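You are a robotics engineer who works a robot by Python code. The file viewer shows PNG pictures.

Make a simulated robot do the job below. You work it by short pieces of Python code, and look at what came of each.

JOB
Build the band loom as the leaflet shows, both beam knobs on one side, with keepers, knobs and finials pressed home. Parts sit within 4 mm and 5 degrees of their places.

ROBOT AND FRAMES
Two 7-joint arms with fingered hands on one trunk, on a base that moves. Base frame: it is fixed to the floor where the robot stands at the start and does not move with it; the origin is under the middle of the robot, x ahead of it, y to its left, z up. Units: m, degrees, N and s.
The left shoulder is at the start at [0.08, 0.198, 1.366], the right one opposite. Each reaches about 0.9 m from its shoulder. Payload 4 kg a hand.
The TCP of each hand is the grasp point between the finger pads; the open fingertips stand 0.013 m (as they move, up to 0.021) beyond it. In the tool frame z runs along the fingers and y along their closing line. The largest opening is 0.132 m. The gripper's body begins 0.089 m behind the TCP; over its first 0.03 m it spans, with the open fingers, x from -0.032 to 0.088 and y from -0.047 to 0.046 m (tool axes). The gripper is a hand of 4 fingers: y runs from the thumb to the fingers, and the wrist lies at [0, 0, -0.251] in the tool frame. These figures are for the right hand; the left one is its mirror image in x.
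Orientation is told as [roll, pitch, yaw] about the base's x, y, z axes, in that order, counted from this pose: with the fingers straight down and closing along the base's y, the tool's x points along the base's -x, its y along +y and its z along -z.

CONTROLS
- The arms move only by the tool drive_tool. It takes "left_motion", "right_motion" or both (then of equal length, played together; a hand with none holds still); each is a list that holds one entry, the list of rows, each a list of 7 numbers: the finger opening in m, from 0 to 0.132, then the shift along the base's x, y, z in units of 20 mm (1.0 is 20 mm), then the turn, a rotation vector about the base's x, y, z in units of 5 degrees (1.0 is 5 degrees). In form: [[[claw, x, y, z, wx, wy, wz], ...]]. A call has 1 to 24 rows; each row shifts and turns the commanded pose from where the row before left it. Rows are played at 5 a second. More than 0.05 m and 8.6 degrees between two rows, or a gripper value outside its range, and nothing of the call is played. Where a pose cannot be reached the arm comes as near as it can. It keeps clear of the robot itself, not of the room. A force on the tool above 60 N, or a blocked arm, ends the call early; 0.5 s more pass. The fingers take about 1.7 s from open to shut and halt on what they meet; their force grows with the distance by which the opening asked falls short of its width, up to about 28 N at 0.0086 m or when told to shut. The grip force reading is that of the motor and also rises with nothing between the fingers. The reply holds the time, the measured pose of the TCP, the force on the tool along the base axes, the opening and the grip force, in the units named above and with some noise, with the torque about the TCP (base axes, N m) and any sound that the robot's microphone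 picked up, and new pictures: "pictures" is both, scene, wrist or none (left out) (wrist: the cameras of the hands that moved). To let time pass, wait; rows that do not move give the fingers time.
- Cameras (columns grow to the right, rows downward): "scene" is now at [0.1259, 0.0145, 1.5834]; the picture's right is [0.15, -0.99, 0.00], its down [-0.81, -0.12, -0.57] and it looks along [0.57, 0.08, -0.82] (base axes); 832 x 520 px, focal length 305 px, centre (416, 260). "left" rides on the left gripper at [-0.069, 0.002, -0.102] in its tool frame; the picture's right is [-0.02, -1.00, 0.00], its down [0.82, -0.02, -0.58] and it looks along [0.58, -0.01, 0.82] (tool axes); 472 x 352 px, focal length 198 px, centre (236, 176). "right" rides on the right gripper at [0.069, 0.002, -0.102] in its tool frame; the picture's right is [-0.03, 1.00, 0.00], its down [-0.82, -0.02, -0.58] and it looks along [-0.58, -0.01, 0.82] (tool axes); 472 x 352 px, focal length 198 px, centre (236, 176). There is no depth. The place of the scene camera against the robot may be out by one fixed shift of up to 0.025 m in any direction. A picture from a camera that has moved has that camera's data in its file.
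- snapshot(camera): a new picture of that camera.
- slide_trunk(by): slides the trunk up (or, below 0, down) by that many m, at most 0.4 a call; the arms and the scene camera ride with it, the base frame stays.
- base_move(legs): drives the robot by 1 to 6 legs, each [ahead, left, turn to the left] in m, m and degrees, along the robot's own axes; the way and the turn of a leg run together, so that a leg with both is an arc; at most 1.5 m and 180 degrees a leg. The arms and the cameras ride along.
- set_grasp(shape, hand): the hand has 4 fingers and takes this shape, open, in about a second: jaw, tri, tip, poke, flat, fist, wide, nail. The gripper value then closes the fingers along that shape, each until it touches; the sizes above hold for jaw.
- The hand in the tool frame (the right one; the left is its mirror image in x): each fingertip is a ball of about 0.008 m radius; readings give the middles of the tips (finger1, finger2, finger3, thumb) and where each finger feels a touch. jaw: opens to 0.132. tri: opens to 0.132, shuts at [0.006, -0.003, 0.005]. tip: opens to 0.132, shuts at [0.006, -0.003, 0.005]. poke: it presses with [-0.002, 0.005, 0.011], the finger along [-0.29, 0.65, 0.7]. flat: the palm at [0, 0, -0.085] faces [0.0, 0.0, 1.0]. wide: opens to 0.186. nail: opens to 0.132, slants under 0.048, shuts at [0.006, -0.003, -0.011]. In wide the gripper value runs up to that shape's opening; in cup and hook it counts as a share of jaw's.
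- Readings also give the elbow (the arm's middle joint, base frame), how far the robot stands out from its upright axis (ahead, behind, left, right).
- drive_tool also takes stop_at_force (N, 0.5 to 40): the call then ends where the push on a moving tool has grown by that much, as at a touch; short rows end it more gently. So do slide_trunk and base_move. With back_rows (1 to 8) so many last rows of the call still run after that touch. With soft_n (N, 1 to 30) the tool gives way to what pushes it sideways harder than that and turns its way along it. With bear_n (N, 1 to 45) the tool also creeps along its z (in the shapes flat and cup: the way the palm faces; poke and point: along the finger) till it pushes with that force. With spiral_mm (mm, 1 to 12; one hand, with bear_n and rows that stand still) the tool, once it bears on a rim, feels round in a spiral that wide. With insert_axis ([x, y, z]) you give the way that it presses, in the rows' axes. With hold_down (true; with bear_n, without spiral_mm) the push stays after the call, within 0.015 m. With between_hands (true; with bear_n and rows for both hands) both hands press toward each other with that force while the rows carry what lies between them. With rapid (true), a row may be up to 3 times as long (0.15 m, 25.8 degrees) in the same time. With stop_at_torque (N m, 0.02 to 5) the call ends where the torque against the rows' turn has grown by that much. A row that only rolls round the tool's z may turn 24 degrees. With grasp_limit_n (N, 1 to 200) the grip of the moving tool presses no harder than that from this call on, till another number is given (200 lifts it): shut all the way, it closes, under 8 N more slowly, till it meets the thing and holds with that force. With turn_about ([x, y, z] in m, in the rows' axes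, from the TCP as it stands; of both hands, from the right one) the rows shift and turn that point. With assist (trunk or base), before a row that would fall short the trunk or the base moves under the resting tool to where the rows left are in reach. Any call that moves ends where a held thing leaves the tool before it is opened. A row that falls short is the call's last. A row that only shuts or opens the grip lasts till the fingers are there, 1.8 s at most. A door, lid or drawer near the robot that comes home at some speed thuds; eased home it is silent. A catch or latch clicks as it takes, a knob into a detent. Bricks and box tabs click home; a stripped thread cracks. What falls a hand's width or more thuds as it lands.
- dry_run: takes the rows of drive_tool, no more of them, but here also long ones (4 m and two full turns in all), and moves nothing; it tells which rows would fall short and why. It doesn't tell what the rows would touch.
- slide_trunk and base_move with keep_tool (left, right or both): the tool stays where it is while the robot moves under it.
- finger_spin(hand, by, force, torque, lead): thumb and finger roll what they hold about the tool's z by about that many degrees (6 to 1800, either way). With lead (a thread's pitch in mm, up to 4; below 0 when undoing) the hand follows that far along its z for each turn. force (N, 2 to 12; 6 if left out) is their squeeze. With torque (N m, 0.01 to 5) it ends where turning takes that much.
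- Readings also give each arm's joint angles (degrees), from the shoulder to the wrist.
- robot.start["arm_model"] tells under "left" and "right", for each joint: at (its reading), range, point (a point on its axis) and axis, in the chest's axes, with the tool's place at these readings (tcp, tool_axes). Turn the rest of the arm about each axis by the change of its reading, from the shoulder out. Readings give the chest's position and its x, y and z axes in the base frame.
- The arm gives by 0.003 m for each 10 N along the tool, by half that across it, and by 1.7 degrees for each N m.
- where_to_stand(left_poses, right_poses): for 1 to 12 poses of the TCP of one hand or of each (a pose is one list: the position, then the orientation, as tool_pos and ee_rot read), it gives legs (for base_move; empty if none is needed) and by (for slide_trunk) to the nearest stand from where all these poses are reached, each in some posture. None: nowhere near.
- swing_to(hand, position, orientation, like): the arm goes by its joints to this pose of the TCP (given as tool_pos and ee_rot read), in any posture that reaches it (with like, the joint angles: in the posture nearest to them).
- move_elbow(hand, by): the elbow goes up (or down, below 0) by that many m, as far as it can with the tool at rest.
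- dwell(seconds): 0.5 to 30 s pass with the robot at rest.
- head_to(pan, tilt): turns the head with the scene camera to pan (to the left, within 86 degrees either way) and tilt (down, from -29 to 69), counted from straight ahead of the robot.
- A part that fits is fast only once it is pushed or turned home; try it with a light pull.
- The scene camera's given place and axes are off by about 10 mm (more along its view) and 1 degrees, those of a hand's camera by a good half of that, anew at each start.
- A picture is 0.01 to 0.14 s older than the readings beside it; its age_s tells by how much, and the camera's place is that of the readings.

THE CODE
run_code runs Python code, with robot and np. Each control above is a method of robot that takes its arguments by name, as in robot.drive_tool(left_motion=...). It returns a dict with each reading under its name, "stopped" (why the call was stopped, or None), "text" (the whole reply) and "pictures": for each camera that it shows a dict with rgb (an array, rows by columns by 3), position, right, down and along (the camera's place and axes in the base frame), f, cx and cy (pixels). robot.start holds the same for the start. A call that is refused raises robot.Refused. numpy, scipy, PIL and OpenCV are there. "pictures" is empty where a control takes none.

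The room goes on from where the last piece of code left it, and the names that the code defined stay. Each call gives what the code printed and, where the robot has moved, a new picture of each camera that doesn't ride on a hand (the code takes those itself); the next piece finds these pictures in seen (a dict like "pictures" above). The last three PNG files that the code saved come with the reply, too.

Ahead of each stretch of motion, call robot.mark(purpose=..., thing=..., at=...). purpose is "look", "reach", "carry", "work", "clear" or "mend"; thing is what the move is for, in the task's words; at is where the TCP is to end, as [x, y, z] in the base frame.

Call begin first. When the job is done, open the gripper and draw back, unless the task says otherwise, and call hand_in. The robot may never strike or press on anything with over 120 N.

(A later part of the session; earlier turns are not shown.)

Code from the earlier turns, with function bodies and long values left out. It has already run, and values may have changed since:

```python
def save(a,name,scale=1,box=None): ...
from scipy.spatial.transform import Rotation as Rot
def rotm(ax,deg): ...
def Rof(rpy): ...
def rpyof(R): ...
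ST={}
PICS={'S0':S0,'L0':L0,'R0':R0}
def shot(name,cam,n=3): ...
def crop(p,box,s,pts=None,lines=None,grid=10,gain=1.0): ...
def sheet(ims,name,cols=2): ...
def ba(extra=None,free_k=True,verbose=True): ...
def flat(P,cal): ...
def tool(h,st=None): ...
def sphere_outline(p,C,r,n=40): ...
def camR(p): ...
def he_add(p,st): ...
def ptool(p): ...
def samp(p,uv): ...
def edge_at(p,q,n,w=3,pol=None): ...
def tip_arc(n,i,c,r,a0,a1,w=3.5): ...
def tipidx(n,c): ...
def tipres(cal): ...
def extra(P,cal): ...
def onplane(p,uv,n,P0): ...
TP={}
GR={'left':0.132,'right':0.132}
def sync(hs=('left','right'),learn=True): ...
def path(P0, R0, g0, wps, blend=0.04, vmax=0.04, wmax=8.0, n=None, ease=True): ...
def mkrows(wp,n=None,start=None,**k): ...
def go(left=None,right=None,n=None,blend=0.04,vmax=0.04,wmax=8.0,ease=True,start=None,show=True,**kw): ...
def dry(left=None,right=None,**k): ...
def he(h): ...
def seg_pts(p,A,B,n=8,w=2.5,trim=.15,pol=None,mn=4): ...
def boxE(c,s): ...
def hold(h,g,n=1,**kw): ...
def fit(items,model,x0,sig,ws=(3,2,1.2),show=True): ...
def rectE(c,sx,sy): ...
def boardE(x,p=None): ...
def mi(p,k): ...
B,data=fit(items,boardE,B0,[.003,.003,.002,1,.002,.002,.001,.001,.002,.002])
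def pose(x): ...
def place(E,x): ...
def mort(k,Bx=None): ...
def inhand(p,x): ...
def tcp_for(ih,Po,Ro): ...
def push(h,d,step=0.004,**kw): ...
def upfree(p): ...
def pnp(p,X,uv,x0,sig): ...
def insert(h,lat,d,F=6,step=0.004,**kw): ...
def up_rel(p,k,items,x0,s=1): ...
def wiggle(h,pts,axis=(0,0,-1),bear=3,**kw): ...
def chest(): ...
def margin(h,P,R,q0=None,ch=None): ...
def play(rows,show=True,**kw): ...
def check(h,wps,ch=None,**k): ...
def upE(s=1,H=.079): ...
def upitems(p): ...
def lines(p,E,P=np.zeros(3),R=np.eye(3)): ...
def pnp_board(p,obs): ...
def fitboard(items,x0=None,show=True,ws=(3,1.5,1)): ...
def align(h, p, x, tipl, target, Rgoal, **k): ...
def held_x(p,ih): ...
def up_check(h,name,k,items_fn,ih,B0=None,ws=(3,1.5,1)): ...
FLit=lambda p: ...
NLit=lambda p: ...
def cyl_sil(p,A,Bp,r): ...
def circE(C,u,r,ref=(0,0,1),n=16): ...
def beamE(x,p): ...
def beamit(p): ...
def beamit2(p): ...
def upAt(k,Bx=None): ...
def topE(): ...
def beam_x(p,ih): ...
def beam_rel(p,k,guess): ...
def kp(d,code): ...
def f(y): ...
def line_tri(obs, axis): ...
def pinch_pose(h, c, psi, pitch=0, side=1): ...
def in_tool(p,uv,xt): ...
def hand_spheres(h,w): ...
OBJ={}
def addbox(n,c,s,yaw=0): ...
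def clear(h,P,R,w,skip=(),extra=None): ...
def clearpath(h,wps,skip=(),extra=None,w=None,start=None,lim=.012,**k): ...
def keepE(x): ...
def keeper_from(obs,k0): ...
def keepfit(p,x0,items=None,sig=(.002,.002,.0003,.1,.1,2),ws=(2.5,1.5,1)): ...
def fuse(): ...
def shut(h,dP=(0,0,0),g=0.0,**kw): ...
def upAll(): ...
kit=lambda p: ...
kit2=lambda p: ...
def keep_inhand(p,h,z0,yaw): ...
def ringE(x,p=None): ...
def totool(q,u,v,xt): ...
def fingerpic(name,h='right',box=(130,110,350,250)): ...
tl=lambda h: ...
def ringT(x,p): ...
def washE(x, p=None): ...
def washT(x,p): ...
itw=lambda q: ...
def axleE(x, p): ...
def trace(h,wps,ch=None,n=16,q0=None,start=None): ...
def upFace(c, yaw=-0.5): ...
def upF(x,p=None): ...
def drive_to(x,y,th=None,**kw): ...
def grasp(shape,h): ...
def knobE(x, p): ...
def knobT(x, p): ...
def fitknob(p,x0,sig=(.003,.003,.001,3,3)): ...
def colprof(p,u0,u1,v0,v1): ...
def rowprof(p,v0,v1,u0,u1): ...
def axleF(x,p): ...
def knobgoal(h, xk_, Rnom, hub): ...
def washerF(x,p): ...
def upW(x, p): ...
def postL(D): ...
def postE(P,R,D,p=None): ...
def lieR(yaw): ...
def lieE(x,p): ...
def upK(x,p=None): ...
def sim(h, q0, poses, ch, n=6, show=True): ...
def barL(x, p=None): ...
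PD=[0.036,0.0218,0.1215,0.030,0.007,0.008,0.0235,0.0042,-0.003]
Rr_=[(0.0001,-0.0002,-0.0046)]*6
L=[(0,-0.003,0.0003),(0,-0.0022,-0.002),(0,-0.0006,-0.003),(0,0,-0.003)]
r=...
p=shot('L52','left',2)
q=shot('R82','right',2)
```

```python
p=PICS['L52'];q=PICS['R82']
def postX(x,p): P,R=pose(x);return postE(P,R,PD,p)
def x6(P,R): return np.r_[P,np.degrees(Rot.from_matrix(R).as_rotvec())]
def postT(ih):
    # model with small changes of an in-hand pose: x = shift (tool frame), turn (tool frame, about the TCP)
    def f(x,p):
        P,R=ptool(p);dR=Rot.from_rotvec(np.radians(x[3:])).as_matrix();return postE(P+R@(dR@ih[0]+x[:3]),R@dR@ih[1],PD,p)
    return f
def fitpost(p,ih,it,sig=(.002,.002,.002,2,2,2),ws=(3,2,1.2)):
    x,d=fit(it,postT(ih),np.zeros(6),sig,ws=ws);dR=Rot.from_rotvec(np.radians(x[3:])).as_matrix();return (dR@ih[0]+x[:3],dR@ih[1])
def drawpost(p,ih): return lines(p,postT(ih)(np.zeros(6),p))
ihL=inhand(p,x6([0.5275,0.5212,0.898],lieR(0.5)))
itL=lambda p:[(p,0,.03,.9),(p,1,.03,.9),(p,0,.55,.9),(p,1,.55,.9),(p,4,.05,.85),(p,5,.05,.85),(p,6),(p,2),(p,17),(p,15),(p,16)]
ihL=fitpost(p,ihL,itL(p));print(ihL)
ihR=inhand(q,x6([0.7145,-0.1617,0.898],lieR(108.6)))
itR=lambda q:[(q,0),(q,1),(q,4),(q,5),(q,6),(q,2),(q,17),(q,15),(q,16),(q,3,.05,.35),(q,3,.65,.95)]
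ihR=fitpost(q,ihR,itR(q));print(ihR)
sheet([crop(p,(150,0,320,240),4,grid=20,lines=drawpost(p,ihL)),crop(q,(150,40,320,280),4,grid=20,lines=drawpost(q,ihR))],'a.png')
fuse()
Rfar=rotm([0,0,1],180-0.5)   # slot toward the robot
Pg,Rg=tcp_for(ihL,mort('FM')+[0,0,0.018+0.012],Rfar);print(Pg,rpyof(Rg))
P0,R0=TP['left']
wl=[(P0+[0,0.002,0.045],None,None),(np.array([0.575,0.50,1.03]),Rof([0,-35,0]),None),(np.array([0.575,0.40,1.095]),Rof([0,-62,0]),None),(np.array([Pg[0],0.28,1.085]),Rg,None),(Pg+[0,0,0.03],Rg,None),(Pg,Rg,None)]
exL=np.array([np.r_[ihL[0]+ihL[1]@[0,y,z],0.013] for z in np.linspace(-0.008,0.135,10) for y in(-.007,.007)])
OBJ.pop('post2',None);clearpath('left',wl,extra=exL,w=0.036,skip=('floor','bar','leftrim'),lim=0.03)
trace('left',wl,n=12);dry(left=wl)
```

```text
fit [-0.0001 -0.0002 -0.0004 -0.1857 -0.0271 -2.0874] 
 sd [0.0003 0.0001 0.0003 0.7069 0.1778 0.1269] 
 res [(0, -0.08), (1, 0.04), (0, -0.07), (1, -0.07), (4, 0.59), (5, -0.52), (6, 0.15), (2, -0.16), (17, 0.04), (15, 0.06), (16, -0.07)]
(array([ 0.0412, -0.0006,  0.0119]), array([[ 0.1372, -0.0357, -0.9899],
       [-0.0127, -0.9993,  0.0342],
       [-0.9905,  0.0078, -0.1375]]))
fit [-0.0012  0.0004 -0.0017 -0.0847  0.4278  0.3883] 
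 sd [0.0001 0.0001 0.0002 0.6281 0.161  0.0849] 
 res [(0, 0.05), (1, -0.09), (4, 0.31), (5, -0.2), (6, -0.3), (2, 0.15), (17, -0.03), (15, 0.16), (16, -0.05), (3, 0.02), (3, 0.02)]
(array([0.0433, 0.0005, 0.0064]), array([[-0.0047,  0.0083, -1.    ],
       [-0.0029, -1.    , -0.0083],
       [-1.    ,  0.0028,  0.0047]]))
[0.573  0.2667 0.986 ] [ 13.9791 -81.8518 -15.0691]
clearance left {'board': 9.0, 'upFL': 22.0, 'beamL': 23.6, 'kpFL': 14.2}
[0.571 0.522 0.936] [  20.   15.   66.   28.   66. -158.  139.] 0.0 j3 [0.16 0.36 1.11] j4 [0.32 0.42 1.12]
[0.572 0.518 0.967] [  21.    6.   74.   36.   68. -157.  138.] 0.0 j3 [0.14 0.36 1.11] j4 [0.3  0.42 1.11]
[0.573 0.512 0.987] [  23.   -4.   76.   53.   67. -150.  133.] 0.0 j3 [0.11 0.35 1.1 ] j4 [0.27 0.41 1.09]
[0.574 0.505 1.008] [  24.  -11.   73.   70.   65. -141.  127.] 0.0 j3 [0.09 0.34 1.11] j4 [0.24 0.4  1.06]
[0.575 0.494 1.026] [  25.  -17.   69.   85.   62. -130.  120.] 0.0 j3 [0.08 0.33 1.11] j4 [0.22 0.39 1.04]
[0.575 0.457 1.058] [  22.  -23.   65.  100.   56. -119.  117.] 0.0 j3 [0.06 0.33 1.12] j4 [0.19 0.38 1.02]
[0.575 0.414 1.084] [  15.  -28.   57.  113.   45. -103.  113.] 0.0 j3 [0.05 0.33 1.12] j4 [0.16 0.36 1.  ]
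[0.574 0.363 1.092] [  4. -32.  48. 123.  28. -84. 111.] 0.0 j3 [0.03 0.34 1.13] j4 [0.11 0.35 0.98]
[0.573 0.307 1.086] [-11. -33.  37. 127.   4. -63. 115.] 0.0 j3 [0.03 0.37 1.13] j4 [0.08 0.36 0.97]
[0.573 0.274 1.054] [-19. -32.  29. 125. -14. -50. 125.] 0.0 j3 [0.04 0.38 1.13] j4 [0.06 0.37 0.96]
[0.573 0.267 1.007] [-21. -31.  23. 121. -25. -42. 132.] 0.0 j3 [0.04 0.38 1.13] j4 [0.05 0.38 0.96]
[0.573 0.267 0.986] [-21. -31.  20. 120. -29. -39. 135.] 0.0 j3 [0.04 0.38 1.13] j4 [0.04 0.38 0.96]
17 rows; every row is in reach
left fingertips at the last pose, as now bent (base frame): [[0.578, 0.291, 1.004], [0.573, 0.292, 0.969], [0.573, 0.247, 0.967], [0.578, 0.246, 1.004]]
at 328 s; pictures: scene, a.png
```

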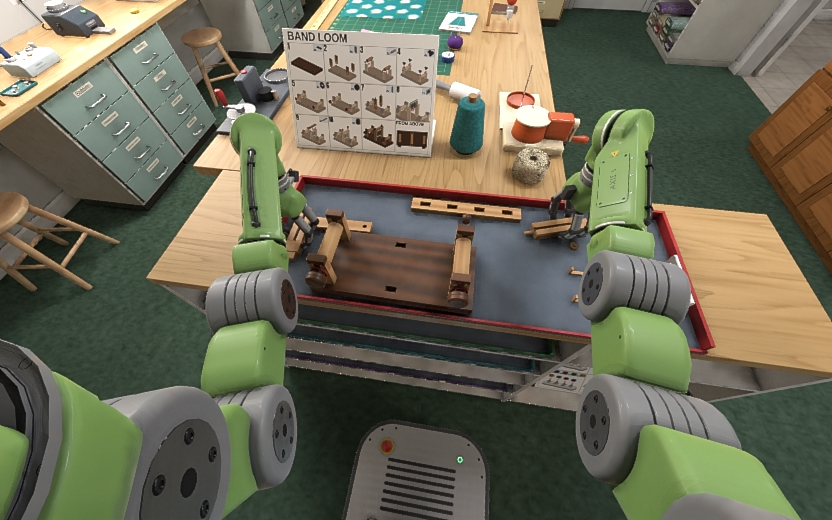

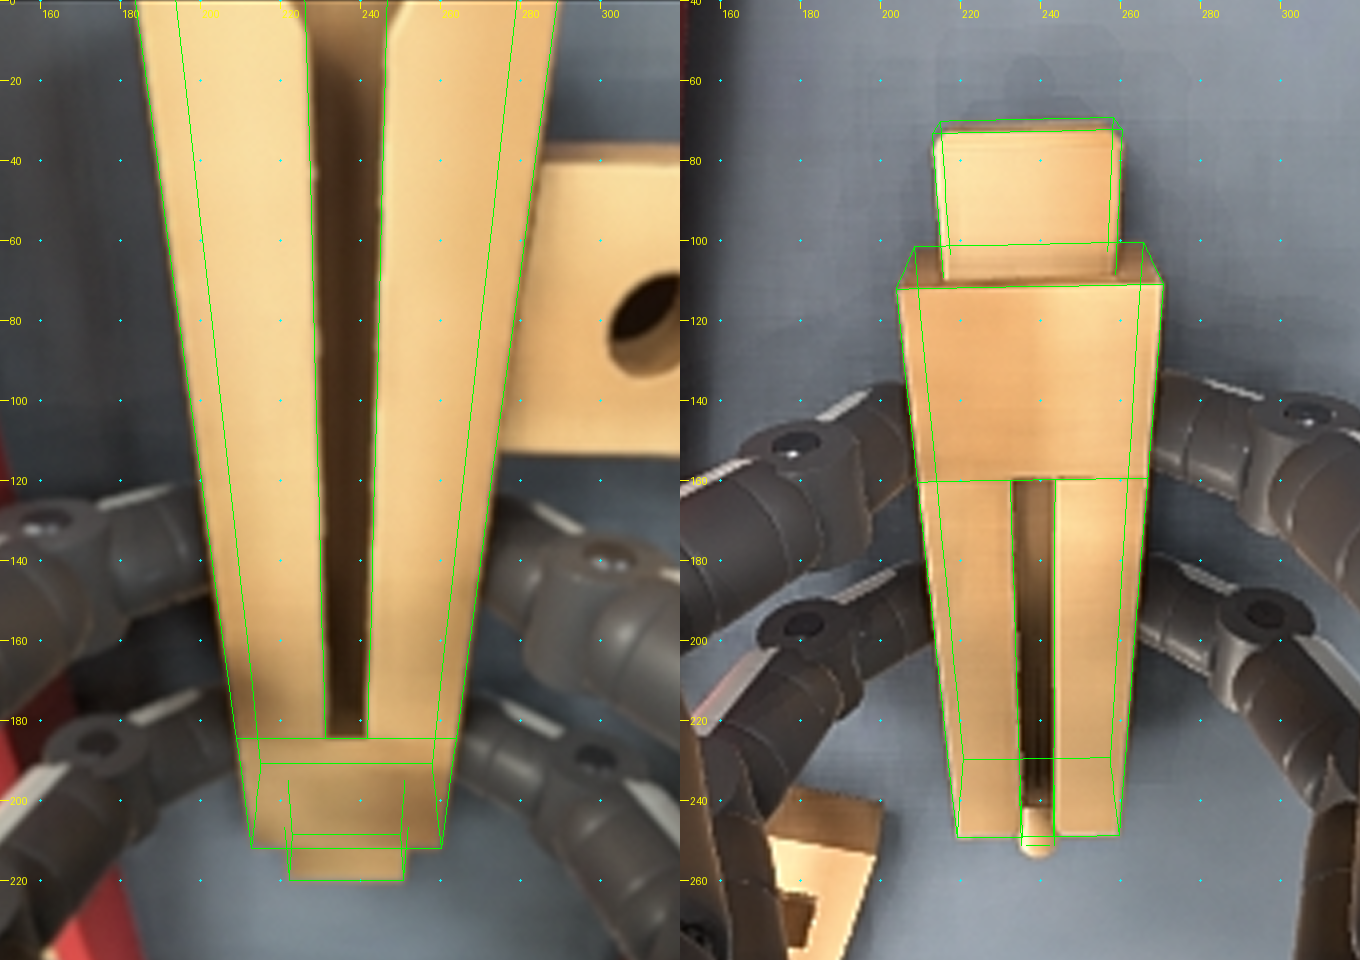

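```python
import inspect
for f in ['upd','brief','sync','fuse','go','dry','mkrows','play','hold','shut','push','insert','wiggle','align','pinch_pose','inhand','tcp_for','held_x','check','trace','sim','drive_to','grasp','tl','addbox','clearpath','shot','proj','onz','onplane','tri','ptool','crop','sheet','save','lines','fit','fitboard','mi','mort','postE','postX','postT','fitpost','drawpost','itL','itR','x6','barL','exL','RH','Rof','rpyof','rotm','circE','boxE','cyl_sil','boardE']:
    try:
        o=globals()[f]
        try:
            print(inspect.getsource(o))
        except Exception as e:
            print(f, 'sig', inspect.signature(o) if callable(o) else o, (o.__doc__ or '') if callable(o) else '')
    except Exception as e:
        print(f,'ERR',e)
```

```text
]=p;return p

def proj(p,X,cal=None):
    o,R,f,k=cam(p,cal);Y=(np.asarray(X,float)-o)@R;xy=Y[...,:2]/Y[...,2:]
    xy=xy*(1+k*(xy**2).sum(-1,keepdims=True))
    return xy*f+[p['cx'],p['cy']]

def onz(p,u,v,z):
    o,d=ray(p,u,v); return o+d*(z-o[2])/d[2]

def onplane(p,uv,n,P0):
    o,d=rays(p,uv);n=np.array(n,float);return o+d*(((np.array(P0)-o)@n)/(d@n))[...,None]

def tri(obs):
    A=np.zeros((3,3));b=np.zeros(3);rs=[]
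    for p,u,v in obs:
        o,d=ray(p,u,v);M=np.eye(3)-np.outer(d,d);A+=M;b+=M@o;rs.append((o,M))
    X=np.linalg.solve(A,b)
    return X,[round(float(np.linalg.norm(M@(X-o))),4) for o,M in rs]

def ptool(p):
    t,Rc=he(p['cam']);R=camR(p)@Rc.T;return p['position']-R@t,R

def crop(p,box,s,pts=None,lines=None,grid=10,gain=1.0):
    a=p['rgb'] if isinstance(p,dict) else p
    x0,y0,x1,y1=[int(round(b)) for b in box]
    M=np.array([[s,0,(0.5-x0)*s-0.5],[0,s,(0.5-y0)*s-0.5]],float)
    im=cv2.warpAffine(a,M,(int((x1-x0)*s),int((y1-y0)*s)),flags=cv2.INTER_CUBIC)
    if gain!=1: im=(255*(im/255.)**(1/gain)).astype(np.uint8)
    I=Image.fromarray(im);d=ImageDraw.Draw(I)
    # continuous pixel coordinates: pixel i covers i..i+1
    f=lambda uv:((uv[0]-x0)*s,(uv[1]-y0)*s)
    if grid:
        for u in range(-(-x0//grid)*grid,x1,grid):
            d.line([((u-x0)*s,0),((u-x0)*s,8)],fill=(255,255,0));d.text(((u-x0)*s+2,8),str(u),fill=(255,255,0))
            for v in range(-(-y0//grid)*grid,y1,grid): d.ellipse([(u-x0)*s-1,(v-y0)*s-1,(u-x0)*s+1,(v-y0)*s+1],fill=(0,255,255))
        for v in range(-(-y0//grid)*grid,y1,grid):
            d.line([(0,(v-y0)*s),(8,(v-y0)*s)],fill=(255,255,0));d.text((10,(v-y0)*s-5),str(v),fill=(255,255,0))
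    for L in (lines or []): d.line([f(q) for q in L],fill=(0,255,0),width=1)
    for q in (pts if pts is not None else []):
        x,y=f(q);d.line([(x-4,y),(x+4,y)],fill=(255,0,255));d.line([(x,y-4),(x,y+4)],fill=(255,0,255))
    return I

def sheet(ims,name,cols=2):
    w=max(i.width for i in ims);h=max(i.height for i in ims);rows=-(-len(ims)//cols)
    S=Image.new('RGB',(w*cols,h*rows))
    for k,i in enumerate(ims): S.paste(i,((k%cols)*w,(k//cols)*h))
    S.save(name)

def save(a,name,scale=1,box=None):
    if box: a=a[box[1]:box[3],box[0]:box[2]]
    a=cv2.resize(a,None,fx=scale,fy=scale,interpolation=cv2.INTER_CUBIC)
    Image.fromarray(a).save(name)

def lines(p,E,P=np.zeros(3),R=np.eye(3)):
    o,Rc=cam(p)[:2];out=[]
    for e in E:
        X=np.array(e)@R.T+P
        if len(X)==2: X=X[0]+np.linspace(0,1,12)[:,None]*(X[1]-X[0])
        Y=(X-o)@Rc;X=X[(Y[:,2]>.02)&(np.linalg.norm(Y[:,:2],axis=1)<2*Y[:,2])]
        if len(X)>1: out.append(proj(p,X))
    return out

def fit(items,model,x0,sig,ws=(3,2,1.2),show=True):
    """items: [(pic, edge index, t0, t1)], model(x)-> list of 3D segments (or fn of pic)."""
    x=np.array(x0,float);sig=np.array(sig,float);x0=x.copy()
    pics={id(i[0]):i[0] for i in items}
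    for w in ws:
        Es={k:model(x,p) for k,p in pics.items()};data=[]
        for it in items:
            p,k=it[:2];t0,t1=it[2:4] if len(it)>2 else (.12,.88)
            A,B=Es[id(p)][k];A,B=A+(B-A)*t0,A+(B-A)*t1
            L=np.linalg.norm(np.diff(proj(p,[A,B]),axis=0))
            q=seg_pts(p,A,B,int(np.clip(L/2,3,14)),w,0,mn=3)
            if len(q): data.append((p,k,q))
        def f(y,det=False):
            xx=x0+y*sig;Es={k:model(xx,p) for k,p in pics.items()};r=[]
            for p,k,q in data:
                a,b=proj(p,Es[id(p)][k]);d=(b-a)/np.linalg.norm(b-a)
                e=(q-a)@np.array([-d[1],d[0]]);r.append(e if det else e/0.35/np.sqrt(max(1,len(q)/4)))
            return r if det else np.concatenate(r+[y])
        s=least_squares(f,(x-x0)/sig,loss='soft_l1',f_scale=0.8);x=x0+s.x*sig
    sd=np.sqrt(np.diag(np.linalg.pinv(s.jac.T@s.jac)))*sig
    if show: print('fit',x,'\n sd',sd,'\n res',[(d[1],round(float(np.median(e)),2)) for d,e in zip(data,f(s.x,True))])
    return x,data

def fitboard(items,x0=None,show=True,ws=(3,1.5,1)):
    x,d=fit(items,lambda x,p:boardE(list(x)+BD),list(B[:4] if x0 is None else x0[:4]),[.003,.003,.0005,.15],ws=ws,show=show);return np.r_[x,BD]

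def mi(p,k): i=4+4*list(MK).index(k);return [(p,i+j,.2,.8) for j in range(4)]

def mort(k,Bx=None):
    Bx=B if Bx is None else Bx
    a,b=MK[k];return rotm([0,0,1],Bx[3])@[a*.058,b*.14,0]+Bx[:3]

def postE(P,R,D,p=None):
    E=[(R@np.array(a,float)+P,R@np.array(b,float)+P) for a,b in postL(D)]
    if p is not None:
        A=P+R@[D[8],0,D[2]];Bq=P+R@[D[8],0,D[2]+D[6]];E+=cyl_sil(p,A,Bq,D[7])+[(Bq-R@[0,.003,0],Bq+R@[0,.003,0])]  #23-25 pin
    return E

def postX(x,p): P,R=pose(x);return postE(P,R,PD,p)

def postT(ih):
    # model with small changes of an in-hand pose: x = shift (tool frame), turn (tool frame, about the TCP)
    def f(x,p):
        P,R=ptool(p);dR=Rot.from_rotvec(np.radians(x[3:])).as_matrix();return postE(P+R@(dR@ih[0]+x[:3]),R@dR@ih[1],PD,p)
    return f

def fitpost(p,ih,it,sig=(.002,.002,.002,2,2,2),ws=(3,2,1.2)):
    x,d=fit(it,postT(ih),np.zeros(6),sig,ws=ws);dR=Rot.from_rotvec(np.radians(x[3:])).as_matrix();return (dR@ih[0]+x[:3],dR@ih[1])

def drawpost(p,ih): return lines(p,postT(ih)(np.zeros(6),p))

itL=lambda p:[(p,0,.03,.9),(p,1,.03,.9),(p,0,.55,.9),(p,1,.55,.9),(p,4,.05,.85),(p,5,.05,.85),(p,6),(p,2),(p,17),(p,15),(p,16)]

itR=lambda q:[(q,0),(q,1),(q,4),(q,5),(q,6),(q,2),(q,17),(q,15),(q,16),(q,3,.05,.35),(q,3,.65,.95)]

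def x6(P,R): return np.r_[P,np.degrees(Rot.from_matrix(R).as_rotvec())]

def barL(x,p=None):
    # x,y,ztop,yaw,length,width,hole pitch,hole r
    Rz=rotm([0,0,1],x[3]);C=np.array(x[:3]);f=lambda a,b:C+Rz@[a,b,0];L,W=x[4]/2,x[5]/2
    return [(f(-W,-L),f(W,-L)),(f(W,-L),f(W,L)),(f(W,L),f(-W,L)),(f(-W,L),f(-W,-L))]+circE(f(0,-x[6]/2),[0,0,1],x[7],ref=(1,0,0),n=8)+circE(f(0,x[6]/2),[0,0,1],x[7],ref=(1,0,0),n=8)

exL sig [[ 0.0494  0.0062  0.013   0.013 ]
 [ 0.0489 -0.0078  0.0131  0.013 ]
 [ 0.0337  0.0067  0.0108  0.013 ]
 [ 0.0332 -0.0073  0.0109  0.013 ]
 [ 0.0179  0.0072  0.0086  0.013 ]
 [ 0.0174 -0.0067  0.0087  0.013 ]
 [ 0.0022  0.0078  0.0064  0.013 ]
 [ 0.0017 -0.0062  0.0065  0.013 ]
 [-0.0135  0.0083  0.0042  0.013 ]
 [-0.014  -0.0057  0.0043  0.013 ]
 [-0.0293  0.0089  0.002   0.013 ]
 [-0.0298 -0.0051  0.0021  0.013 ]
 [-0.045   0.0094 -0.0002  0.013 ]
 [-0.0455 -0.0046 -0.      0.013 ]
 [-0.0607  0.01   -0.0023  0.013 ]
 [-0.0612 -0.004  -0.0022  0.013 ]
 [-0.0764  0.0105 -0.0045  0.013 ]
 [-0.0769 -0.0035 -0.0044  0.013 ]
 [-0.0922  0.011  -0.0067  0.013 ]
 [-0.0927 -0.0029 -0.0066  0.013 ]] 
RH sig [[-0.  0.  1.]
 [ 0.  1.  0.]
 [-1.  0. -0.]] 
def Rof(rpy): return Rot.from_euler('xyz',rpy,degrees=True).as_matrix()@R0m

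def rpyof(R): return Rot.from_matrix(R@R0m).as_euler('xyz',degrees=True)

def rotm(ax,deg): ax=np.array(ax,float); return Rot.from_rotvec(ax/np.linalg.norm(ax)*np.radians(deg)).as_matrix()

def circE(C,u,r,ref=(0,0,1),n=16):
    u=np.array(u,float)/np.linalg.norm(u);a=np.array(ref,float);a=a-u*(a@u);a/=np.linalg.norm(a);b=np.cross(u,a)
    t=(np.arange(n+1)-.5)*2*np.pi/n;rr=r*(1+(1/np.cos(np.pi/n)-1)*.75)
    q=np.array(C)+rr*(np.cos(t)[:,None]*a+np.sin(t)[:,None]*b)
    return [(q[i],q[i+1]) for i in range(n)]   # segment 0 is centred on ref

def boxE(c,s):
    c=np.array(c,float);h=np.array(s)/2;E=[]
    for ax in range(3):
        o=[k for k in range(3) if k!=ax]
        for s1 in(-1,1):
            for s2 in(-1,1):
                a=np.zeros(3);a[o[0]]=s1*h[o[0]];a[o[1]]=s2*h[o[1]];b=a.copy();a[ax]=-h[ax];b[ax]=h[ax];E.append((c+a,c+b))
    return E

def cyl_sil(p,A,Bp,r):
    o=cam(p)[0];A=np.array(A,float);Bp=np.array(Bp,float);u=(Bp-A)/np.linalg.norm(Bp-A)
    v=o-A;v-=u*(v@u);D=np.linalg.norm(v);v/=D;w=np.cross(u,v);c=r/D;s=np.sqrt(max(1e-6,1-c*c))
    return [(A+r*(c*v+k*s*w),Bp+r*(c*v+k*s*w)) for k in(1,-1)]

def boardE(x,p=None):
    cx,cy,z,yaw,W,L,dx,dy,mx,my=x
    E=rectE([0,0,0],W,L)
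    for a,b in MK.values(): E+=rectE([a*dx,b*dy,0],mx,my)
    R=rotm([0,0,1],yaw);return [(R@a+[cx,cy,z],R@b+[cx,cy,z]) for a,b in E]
at 328 s; pictures: none, as the robot has not moved
```

```python
np.set_printoptions(precision=4,suppress=True,linewidth=160)
for w in wl: print(w[0],rpyof(w[1]),w[2:])
print(Pg,rpyof(Rg)); print('ihL',ihL); print('ihR',ihR); print('PD',PD); print('B',B)
print(TP, GR)
print({k:v for k,v in ST.items() if k not in ('text','pictures')})
print(list(OBJ.keys()))
print(list(PICS.keys())[-12:])
```

```text
Traceback (most recent call last):
  File "code186", line 2, in <module>
    for w in wl: print(w[0],rpyof(w[1]),w[2:])
                            ~~~~~^^^^^^
  File "code4", line 11, in rpyof
    def rpyof(R): return Rot.from_matrix(R@R0m).as_euler('xyz',degrees=True)
                                         ~^~~~
ValueError: matmul: Input operand 0 does not have enough dimensions (has 0, gufunc core with signature (n?,k),(k,m?)->(n?,m?) requires 1)
at 328 s; pictures: none, as the robot has not moved
```

```python
for w in wl: print(w[0],None if w[1] is None else rpyof(w[1]),w[2:])
print(Pg,rpyof(Rg)); print('ihL',ihL); print('ihR',ihR); print('PD',PD); print('B',B)
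print(TP, GR)
print({k:v for k,v in ST.items() if k not in ('text','pictures')})
for k,v in OBJ.items(): print(k,v[0],v[1]*2)
print(list(PICS.keys())[-12:])
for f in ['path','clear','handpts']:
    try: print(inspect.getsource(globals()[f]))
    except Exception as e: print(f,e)
```

```text
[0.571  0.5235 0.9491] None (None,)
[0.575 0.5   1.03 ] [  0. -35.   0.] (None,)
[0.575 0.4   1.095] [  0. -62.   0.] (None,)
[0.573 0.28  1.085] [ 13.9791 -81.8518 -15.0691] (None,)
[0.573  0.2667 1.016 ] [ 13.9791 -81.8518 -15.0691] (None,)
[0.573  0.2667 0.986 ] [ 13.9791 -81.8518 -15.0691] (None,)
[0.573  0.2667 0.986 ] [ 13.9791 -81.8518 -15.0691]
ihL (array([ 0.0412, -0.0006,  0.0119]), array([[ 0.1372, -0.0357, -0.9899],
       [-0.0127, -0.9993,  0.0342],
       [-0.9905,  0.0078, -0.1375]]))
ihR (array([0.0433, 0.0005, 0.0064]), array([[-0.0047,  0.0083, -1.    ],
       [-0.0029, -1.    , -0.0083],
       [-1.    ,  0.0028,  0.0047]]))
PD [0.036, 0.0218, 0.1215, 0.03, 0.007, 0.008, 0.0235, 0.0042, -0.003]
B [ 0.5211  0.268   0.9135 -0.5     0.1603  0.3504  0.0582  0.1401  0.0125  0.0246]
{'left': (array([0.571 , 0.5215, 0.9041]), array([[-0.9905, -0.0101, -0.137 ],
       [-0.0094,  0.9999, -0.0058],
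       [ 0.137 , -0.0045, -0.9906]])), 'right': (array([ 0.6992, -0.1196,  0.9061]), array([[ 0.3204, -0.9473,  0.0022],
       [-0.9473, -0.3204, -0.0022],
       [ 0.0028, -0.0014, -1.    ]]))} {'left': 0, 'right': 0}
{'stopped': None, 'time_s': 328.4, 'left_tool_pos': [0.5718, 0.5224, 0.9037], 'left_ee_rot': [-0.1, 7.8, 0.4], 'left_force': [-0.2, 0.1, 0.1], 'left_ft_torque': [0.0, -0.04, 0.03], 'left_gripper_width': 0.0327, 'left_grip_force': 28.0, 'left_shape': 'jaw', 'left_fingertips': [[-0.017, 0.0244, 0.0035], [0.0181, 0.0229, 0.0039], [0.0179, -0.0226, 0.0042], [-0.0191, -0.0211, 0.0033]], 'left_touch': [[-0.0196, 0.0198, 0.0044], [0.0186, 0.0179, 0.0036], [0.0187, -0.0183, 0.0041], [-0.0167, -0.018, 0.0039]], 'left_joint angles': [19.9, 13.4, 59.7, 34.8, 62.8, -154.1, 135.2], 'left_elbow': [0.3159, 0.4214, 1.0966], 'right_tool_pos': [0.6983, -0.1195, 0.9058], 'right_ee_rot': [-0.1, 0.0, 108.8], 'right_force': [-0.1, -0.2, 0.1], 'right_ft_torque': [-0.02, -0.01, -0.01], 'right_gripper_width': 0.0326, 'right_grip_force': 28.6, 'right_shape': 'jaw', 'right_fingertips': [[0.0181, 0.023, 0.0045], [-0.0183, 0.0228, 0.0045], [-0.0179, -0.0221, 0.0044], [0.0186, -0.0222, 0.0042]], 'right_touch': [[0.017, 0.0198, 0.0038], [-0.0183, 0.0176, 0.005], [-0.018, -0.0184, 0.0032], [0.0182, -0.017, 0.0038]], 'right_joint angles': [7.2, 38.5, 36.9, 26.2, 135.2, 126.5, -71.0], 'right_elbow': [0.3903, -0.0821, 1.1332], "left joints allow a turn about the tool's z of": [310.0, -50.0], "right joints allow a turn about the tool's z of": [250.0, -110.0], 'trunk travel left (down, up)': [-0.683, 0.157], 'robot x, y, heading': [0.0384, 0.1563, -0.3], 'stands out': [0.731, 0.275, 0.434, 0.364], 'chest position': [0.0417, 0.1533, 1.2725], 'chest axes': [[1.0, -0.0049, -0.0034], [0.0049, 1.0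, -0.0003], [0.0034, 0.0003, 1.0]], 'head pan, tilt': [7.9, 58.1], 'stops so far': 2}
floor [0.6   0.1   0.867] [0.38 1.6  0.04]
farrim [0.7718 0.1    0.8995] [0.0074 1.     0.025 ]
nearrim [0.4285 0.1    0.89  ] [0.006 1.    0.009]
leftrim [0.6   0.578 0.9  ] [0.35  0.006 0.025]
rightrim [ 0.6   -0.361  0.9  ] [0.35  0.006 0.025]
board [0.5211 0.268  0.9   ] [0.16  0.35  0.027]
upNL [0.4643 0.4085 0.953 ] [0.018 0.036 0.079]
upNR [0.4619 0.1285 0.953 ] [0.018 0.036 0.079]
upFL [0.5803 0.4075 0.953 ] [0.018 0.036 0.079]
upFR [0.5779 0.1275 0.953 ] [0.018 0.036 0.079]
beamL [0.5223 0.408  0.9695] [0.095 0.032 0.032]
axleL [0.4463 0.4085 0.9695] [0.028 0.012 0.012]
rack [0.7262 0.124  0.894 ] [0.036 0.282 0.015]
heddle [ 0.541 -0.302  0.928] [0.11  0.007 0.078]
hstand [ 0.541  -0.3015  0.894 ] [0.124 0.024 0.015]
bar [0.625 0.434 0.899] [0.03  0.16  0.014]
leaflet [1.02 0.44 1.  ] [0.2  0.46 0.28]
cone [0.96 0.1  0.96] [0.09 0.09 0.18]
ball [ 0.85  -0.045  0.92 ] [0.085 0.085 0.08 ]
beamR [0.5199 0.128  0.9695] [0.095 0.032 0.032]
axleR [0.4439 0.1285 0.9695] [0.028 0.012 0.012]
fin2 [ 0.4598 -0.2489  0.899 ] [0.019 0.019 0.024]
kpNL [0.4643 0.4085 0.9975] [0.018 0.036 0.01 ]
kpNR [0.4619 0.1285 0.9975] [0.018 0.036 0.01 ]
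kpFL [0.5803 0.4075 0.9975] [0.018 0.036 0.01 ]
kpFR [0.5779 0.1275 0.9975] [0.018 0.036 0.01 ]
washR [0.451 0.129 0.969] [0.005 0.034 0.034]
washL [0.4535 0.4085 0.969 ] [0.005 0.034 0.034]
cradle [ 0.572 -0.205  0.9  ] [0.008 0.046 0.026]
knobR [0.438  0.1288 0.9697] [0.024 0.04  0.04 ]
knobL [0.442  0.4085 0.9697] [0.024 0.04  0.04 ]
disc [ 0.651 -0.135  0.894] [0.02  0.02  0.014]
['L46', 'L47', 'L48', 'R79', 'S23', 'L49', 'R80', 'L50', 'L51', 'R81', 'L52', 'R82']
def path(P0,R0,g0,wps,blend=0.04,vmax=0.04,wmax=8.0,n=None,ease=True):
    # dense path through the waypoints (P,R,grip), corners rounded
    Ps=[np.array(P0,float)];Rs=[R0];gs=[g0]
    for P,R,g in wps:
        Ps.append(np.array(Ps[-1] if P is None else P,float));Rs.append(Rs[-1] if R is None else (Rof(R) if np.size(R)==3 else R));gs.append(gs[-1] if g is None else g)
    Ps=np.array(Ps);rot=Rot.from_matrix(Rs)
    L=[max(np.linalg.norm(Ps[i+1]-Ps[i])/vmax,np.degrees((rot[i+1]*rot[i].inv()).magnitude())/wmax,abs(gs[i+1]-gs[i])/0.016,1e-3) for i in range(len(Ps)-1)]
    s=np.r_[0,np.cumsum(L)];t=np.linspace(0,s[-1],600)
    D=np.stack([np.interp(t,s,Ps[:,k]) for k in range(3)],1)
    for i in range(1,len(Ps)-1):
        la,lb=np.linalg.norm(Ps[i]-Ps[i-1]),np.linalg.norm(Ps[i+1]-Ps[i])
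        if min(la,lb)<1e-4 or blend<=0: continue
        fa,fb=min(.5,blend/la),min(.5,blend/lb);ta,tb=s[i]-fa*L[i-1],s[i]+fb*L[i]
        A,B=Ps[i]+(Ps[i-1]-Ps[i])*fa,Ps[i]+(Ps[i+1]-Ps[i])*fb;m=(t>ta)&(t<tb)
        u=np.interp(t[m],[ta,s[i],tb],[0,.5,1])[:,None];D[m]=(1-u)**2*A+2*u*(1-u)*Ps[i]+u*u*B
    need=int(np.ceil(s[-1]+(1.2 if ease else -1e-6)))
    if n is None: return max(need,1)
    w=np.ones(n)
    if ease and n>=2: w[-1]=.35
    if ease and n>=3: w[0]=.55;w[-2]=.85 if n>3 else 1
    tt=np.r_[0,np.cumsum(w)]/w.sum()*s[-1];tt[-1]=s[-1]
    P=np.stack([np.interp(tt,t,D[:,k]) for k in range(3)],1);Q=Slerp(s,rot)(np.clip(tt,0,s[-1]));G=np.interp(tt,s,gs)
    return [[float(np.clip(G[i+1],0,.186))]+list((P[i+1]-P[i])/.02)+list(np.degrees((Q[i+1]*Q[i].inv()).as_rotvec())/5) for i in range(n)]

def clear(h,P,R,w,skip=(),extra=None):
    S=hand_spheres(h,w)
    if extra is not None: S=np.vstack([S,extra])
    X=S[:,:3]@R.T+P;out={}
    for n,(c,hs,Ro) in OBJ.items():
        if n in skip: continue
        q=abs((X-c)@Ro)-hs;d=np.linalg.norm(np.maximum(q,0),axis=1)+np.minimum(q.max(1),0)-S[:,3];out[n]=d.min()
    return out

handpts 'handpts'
at 328 s; pictures: none, as the robot has not moved
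```

```python
s=shot('S24','scene');l=shot('L53','left');r=shot('R83','right')
save(s['rgb'],'s.png',2)
sheet([crop(l,(0,0,472,352),2,lines=drawpost(l,ihL),grid=0),crop(r,(0,0,472,352),2,lines=drawpost(r,ihR),grid=0)],'h.png')
print([k for k in PICS if 'leaf' in k.lower()], list(PICS.keys())[:12])
```

```text
[] ['S0', 'L0', 'R0', 'S1', 'L1', 'R1', 'S2', 'L2', 'R2', 'R3', 'R4', 'S3']
at 328 s; pictures: s.png, h.png
```

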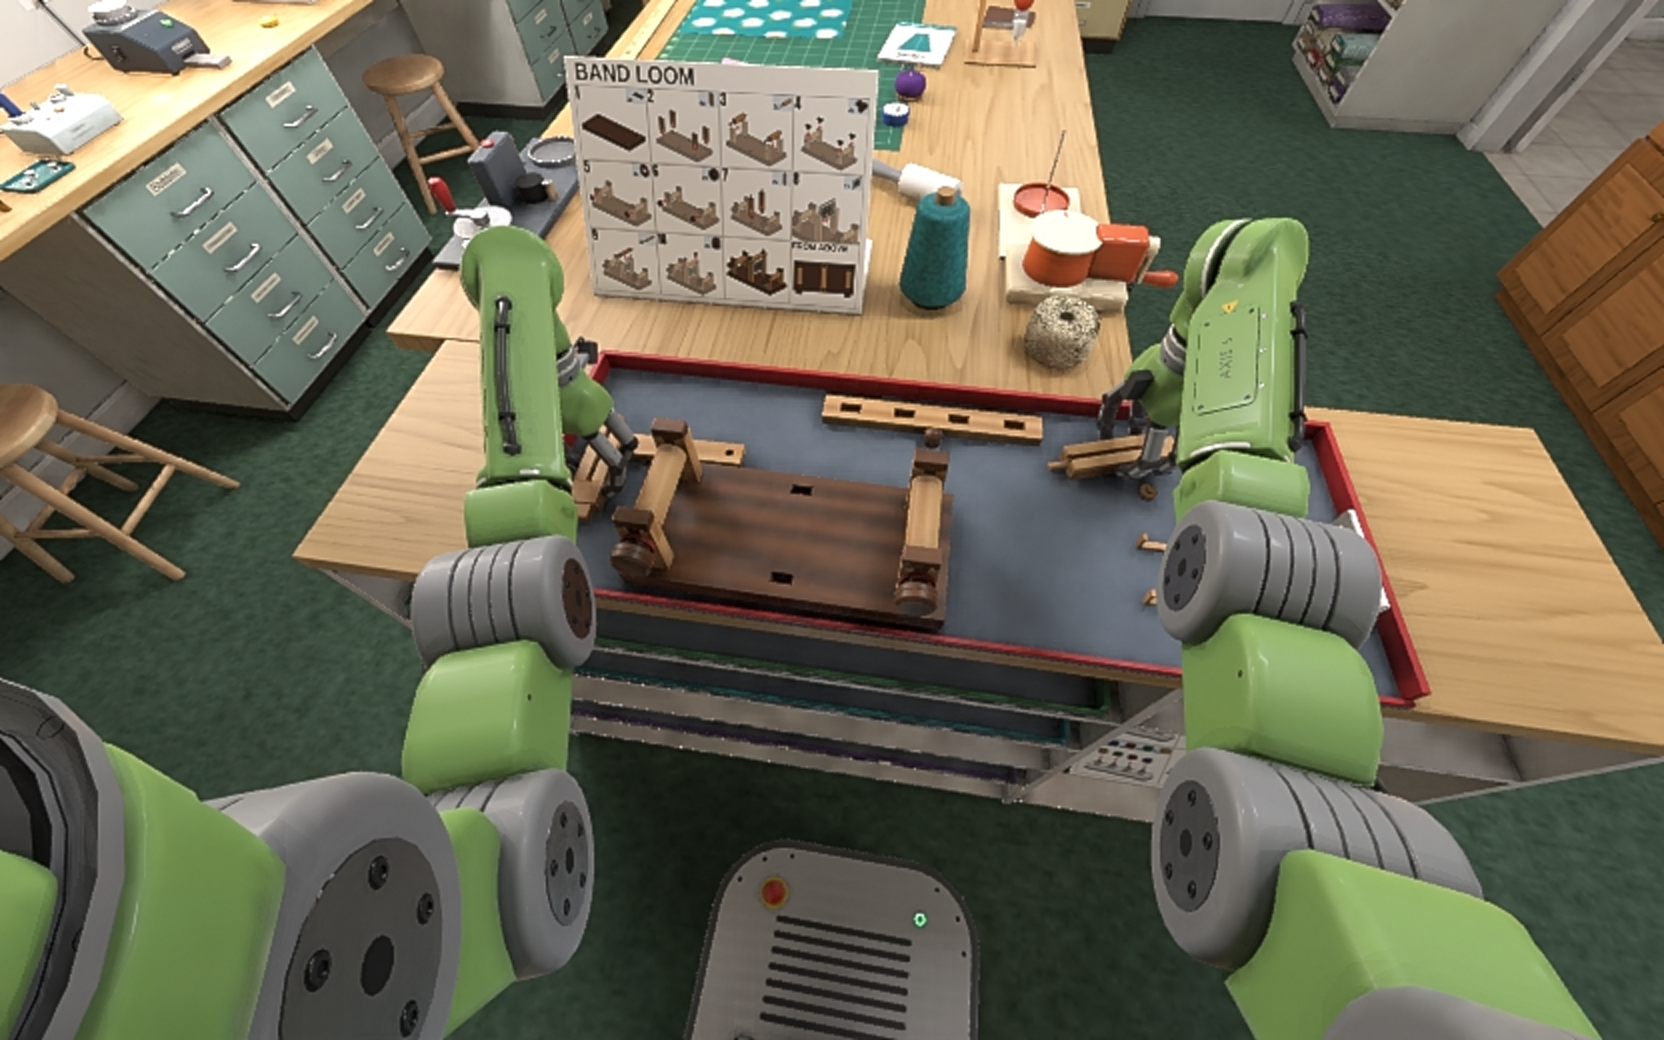

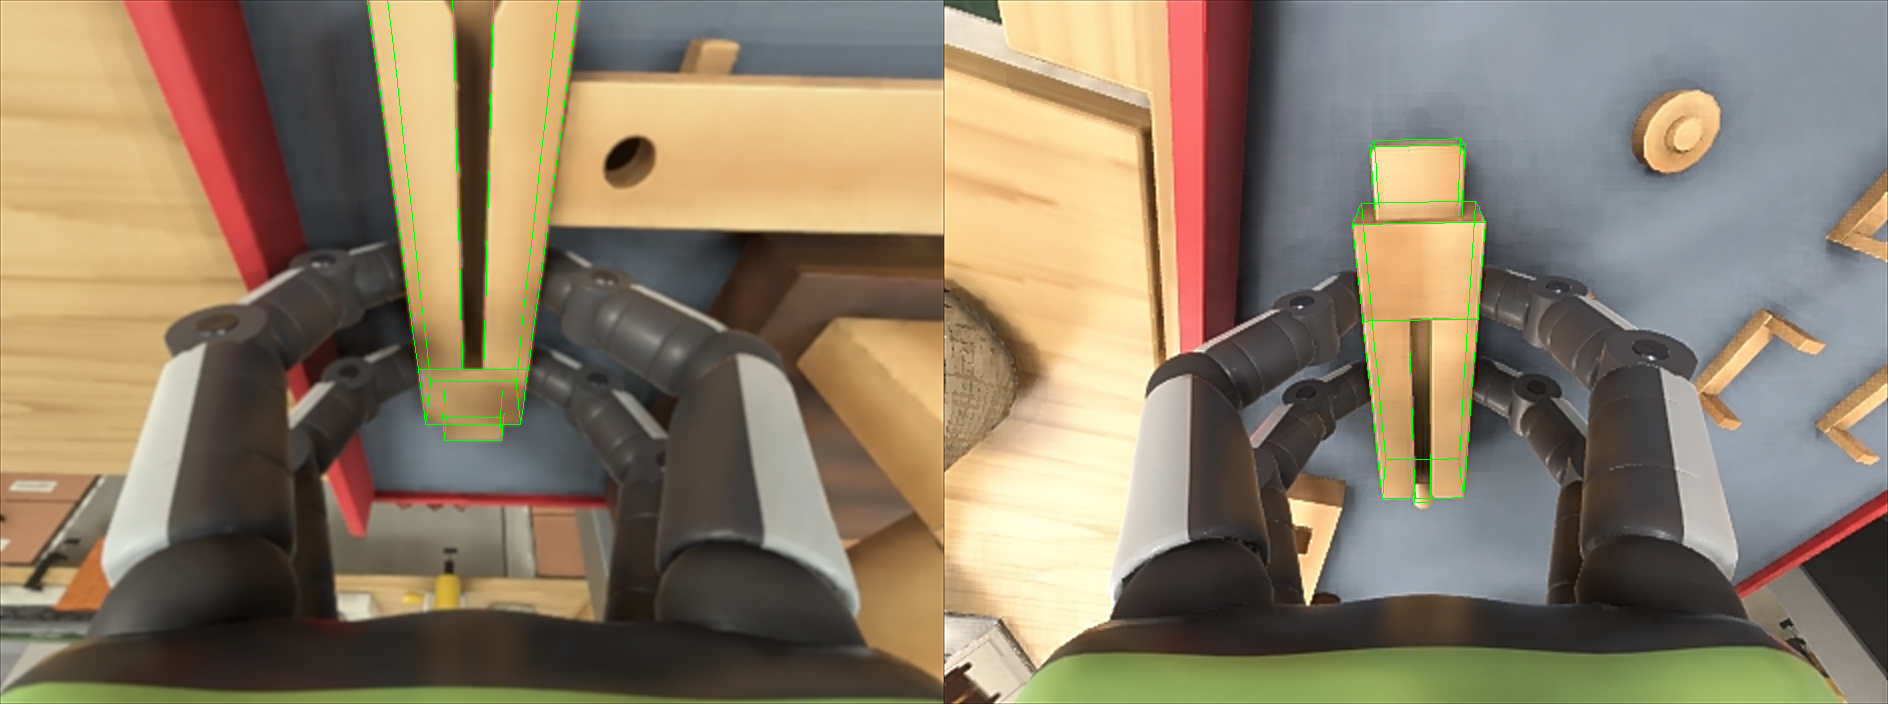

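```python
fuse()
robot.mark(purpose='carry',thing='slotted post',at=[float(v) for v in Pg])
Pr=TP['right'][0]
wr=[(Pr+[0,0,0.03],None,None),(Pr+[-0.015,0.0,0.05],None,None)]
rows=mkrows({'left':wl,'right':wr})
n=len(rows['left']);print(n)
d=robot.dry_run(left_motion=[[list(map(float,x)) for x in rows['left']]],right_motion=[[list(map(float,x)) for x in rows['right']]]);print(d['text'])
clearpath('left',wl,extra=exL,w=.034,skip=('floor',))
```

```text
17
every row is in reach
left fingertips at the last pose, as now bent (base frame): [[0.578, 0.291, 1.005], [0.573, 0.291, 0.969], [0.572, 0.246, 0.967], [0.577, 0.246, 1.004]]
right fingertips at the last pose, as now bent (base frame): [[0.667, -0.145, 0.952], [0.656, -0.111, 0.951], [0.698, -0.096, 0.952], [0.71, -0.13, 0.952]]
clearance left {'leftrim': 6.2, 'board': 9.0, 'bar': -9.0}
at 328 s; pictures: scene
```

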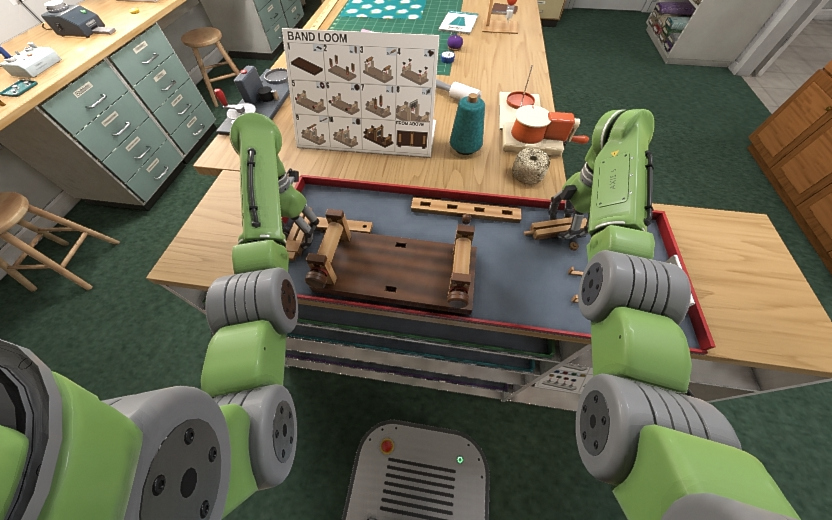

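```python
r=play(rows)
l=shot('L54','left');s=shot('S25','scene');q=shot('R84','right')
sheet([crop(l,(0,0,472,352),2,lines=drawpost(l,ihL)+lines(l,boardE(B)),grid=0),crop(q,(0,0,472,352),2,lines=drawpost(q,ihR),grid=0)],'h.png')
crop(l,(176,150,296,270),8,lines=drawpost(l,ihL)+lines(l,boardE(B))).save('z.png')
```

```text
t 332.8 stopped: None base [0.0384, 0.1563, -0.3] chest [0.041, 0.1532, 1.262]
  left [0.5729, 0.2673, 0.9851] [13.9, -81.5, -14.8] F [-0.2, 0.2, -0.5] T [0.0, -0.01, 0.0] w 0.0327 g 28.1 q [-21.4, -37.6, 31.9, 114.4, -29.5, -39.1, 135.6]
  right [0.683, -0.1211, 0.9551] [-0.1, -0.1, 108.8] F [-0.5, 0.4, -1.2] T [-0.01, -0.01, 0.02] w 0.0326 g 28.2 q [7.4, 35.1, 49.9, 23.6, 126.7, 139.0, -79.6]
   exact left [0.5733 0.2662 0.9865] [ 13.52 -81.72 -14.46]
   exact right [ 0.6848 -0.1193  0.9566] [ -0.09   0.03 108.77]
   > left_touch: [[-0.0189, 0.0196, 0.004], [0.0182, 0.0174, 0.0037], [0.0196, -0.0184, 0.0034], [-0.0181, -0.0171, 0.0039]]
   > right_touch: [[0.0174, 0.0189, 0.0037], [-0.0182, 0.0188, 0.0046], [-0.0176, -0.0183, 0.0039], [0.0183, -0.0171, 0.0036]]
   > stops so far: 2
at 333 s; pictures: scene, h.png, z.png
```

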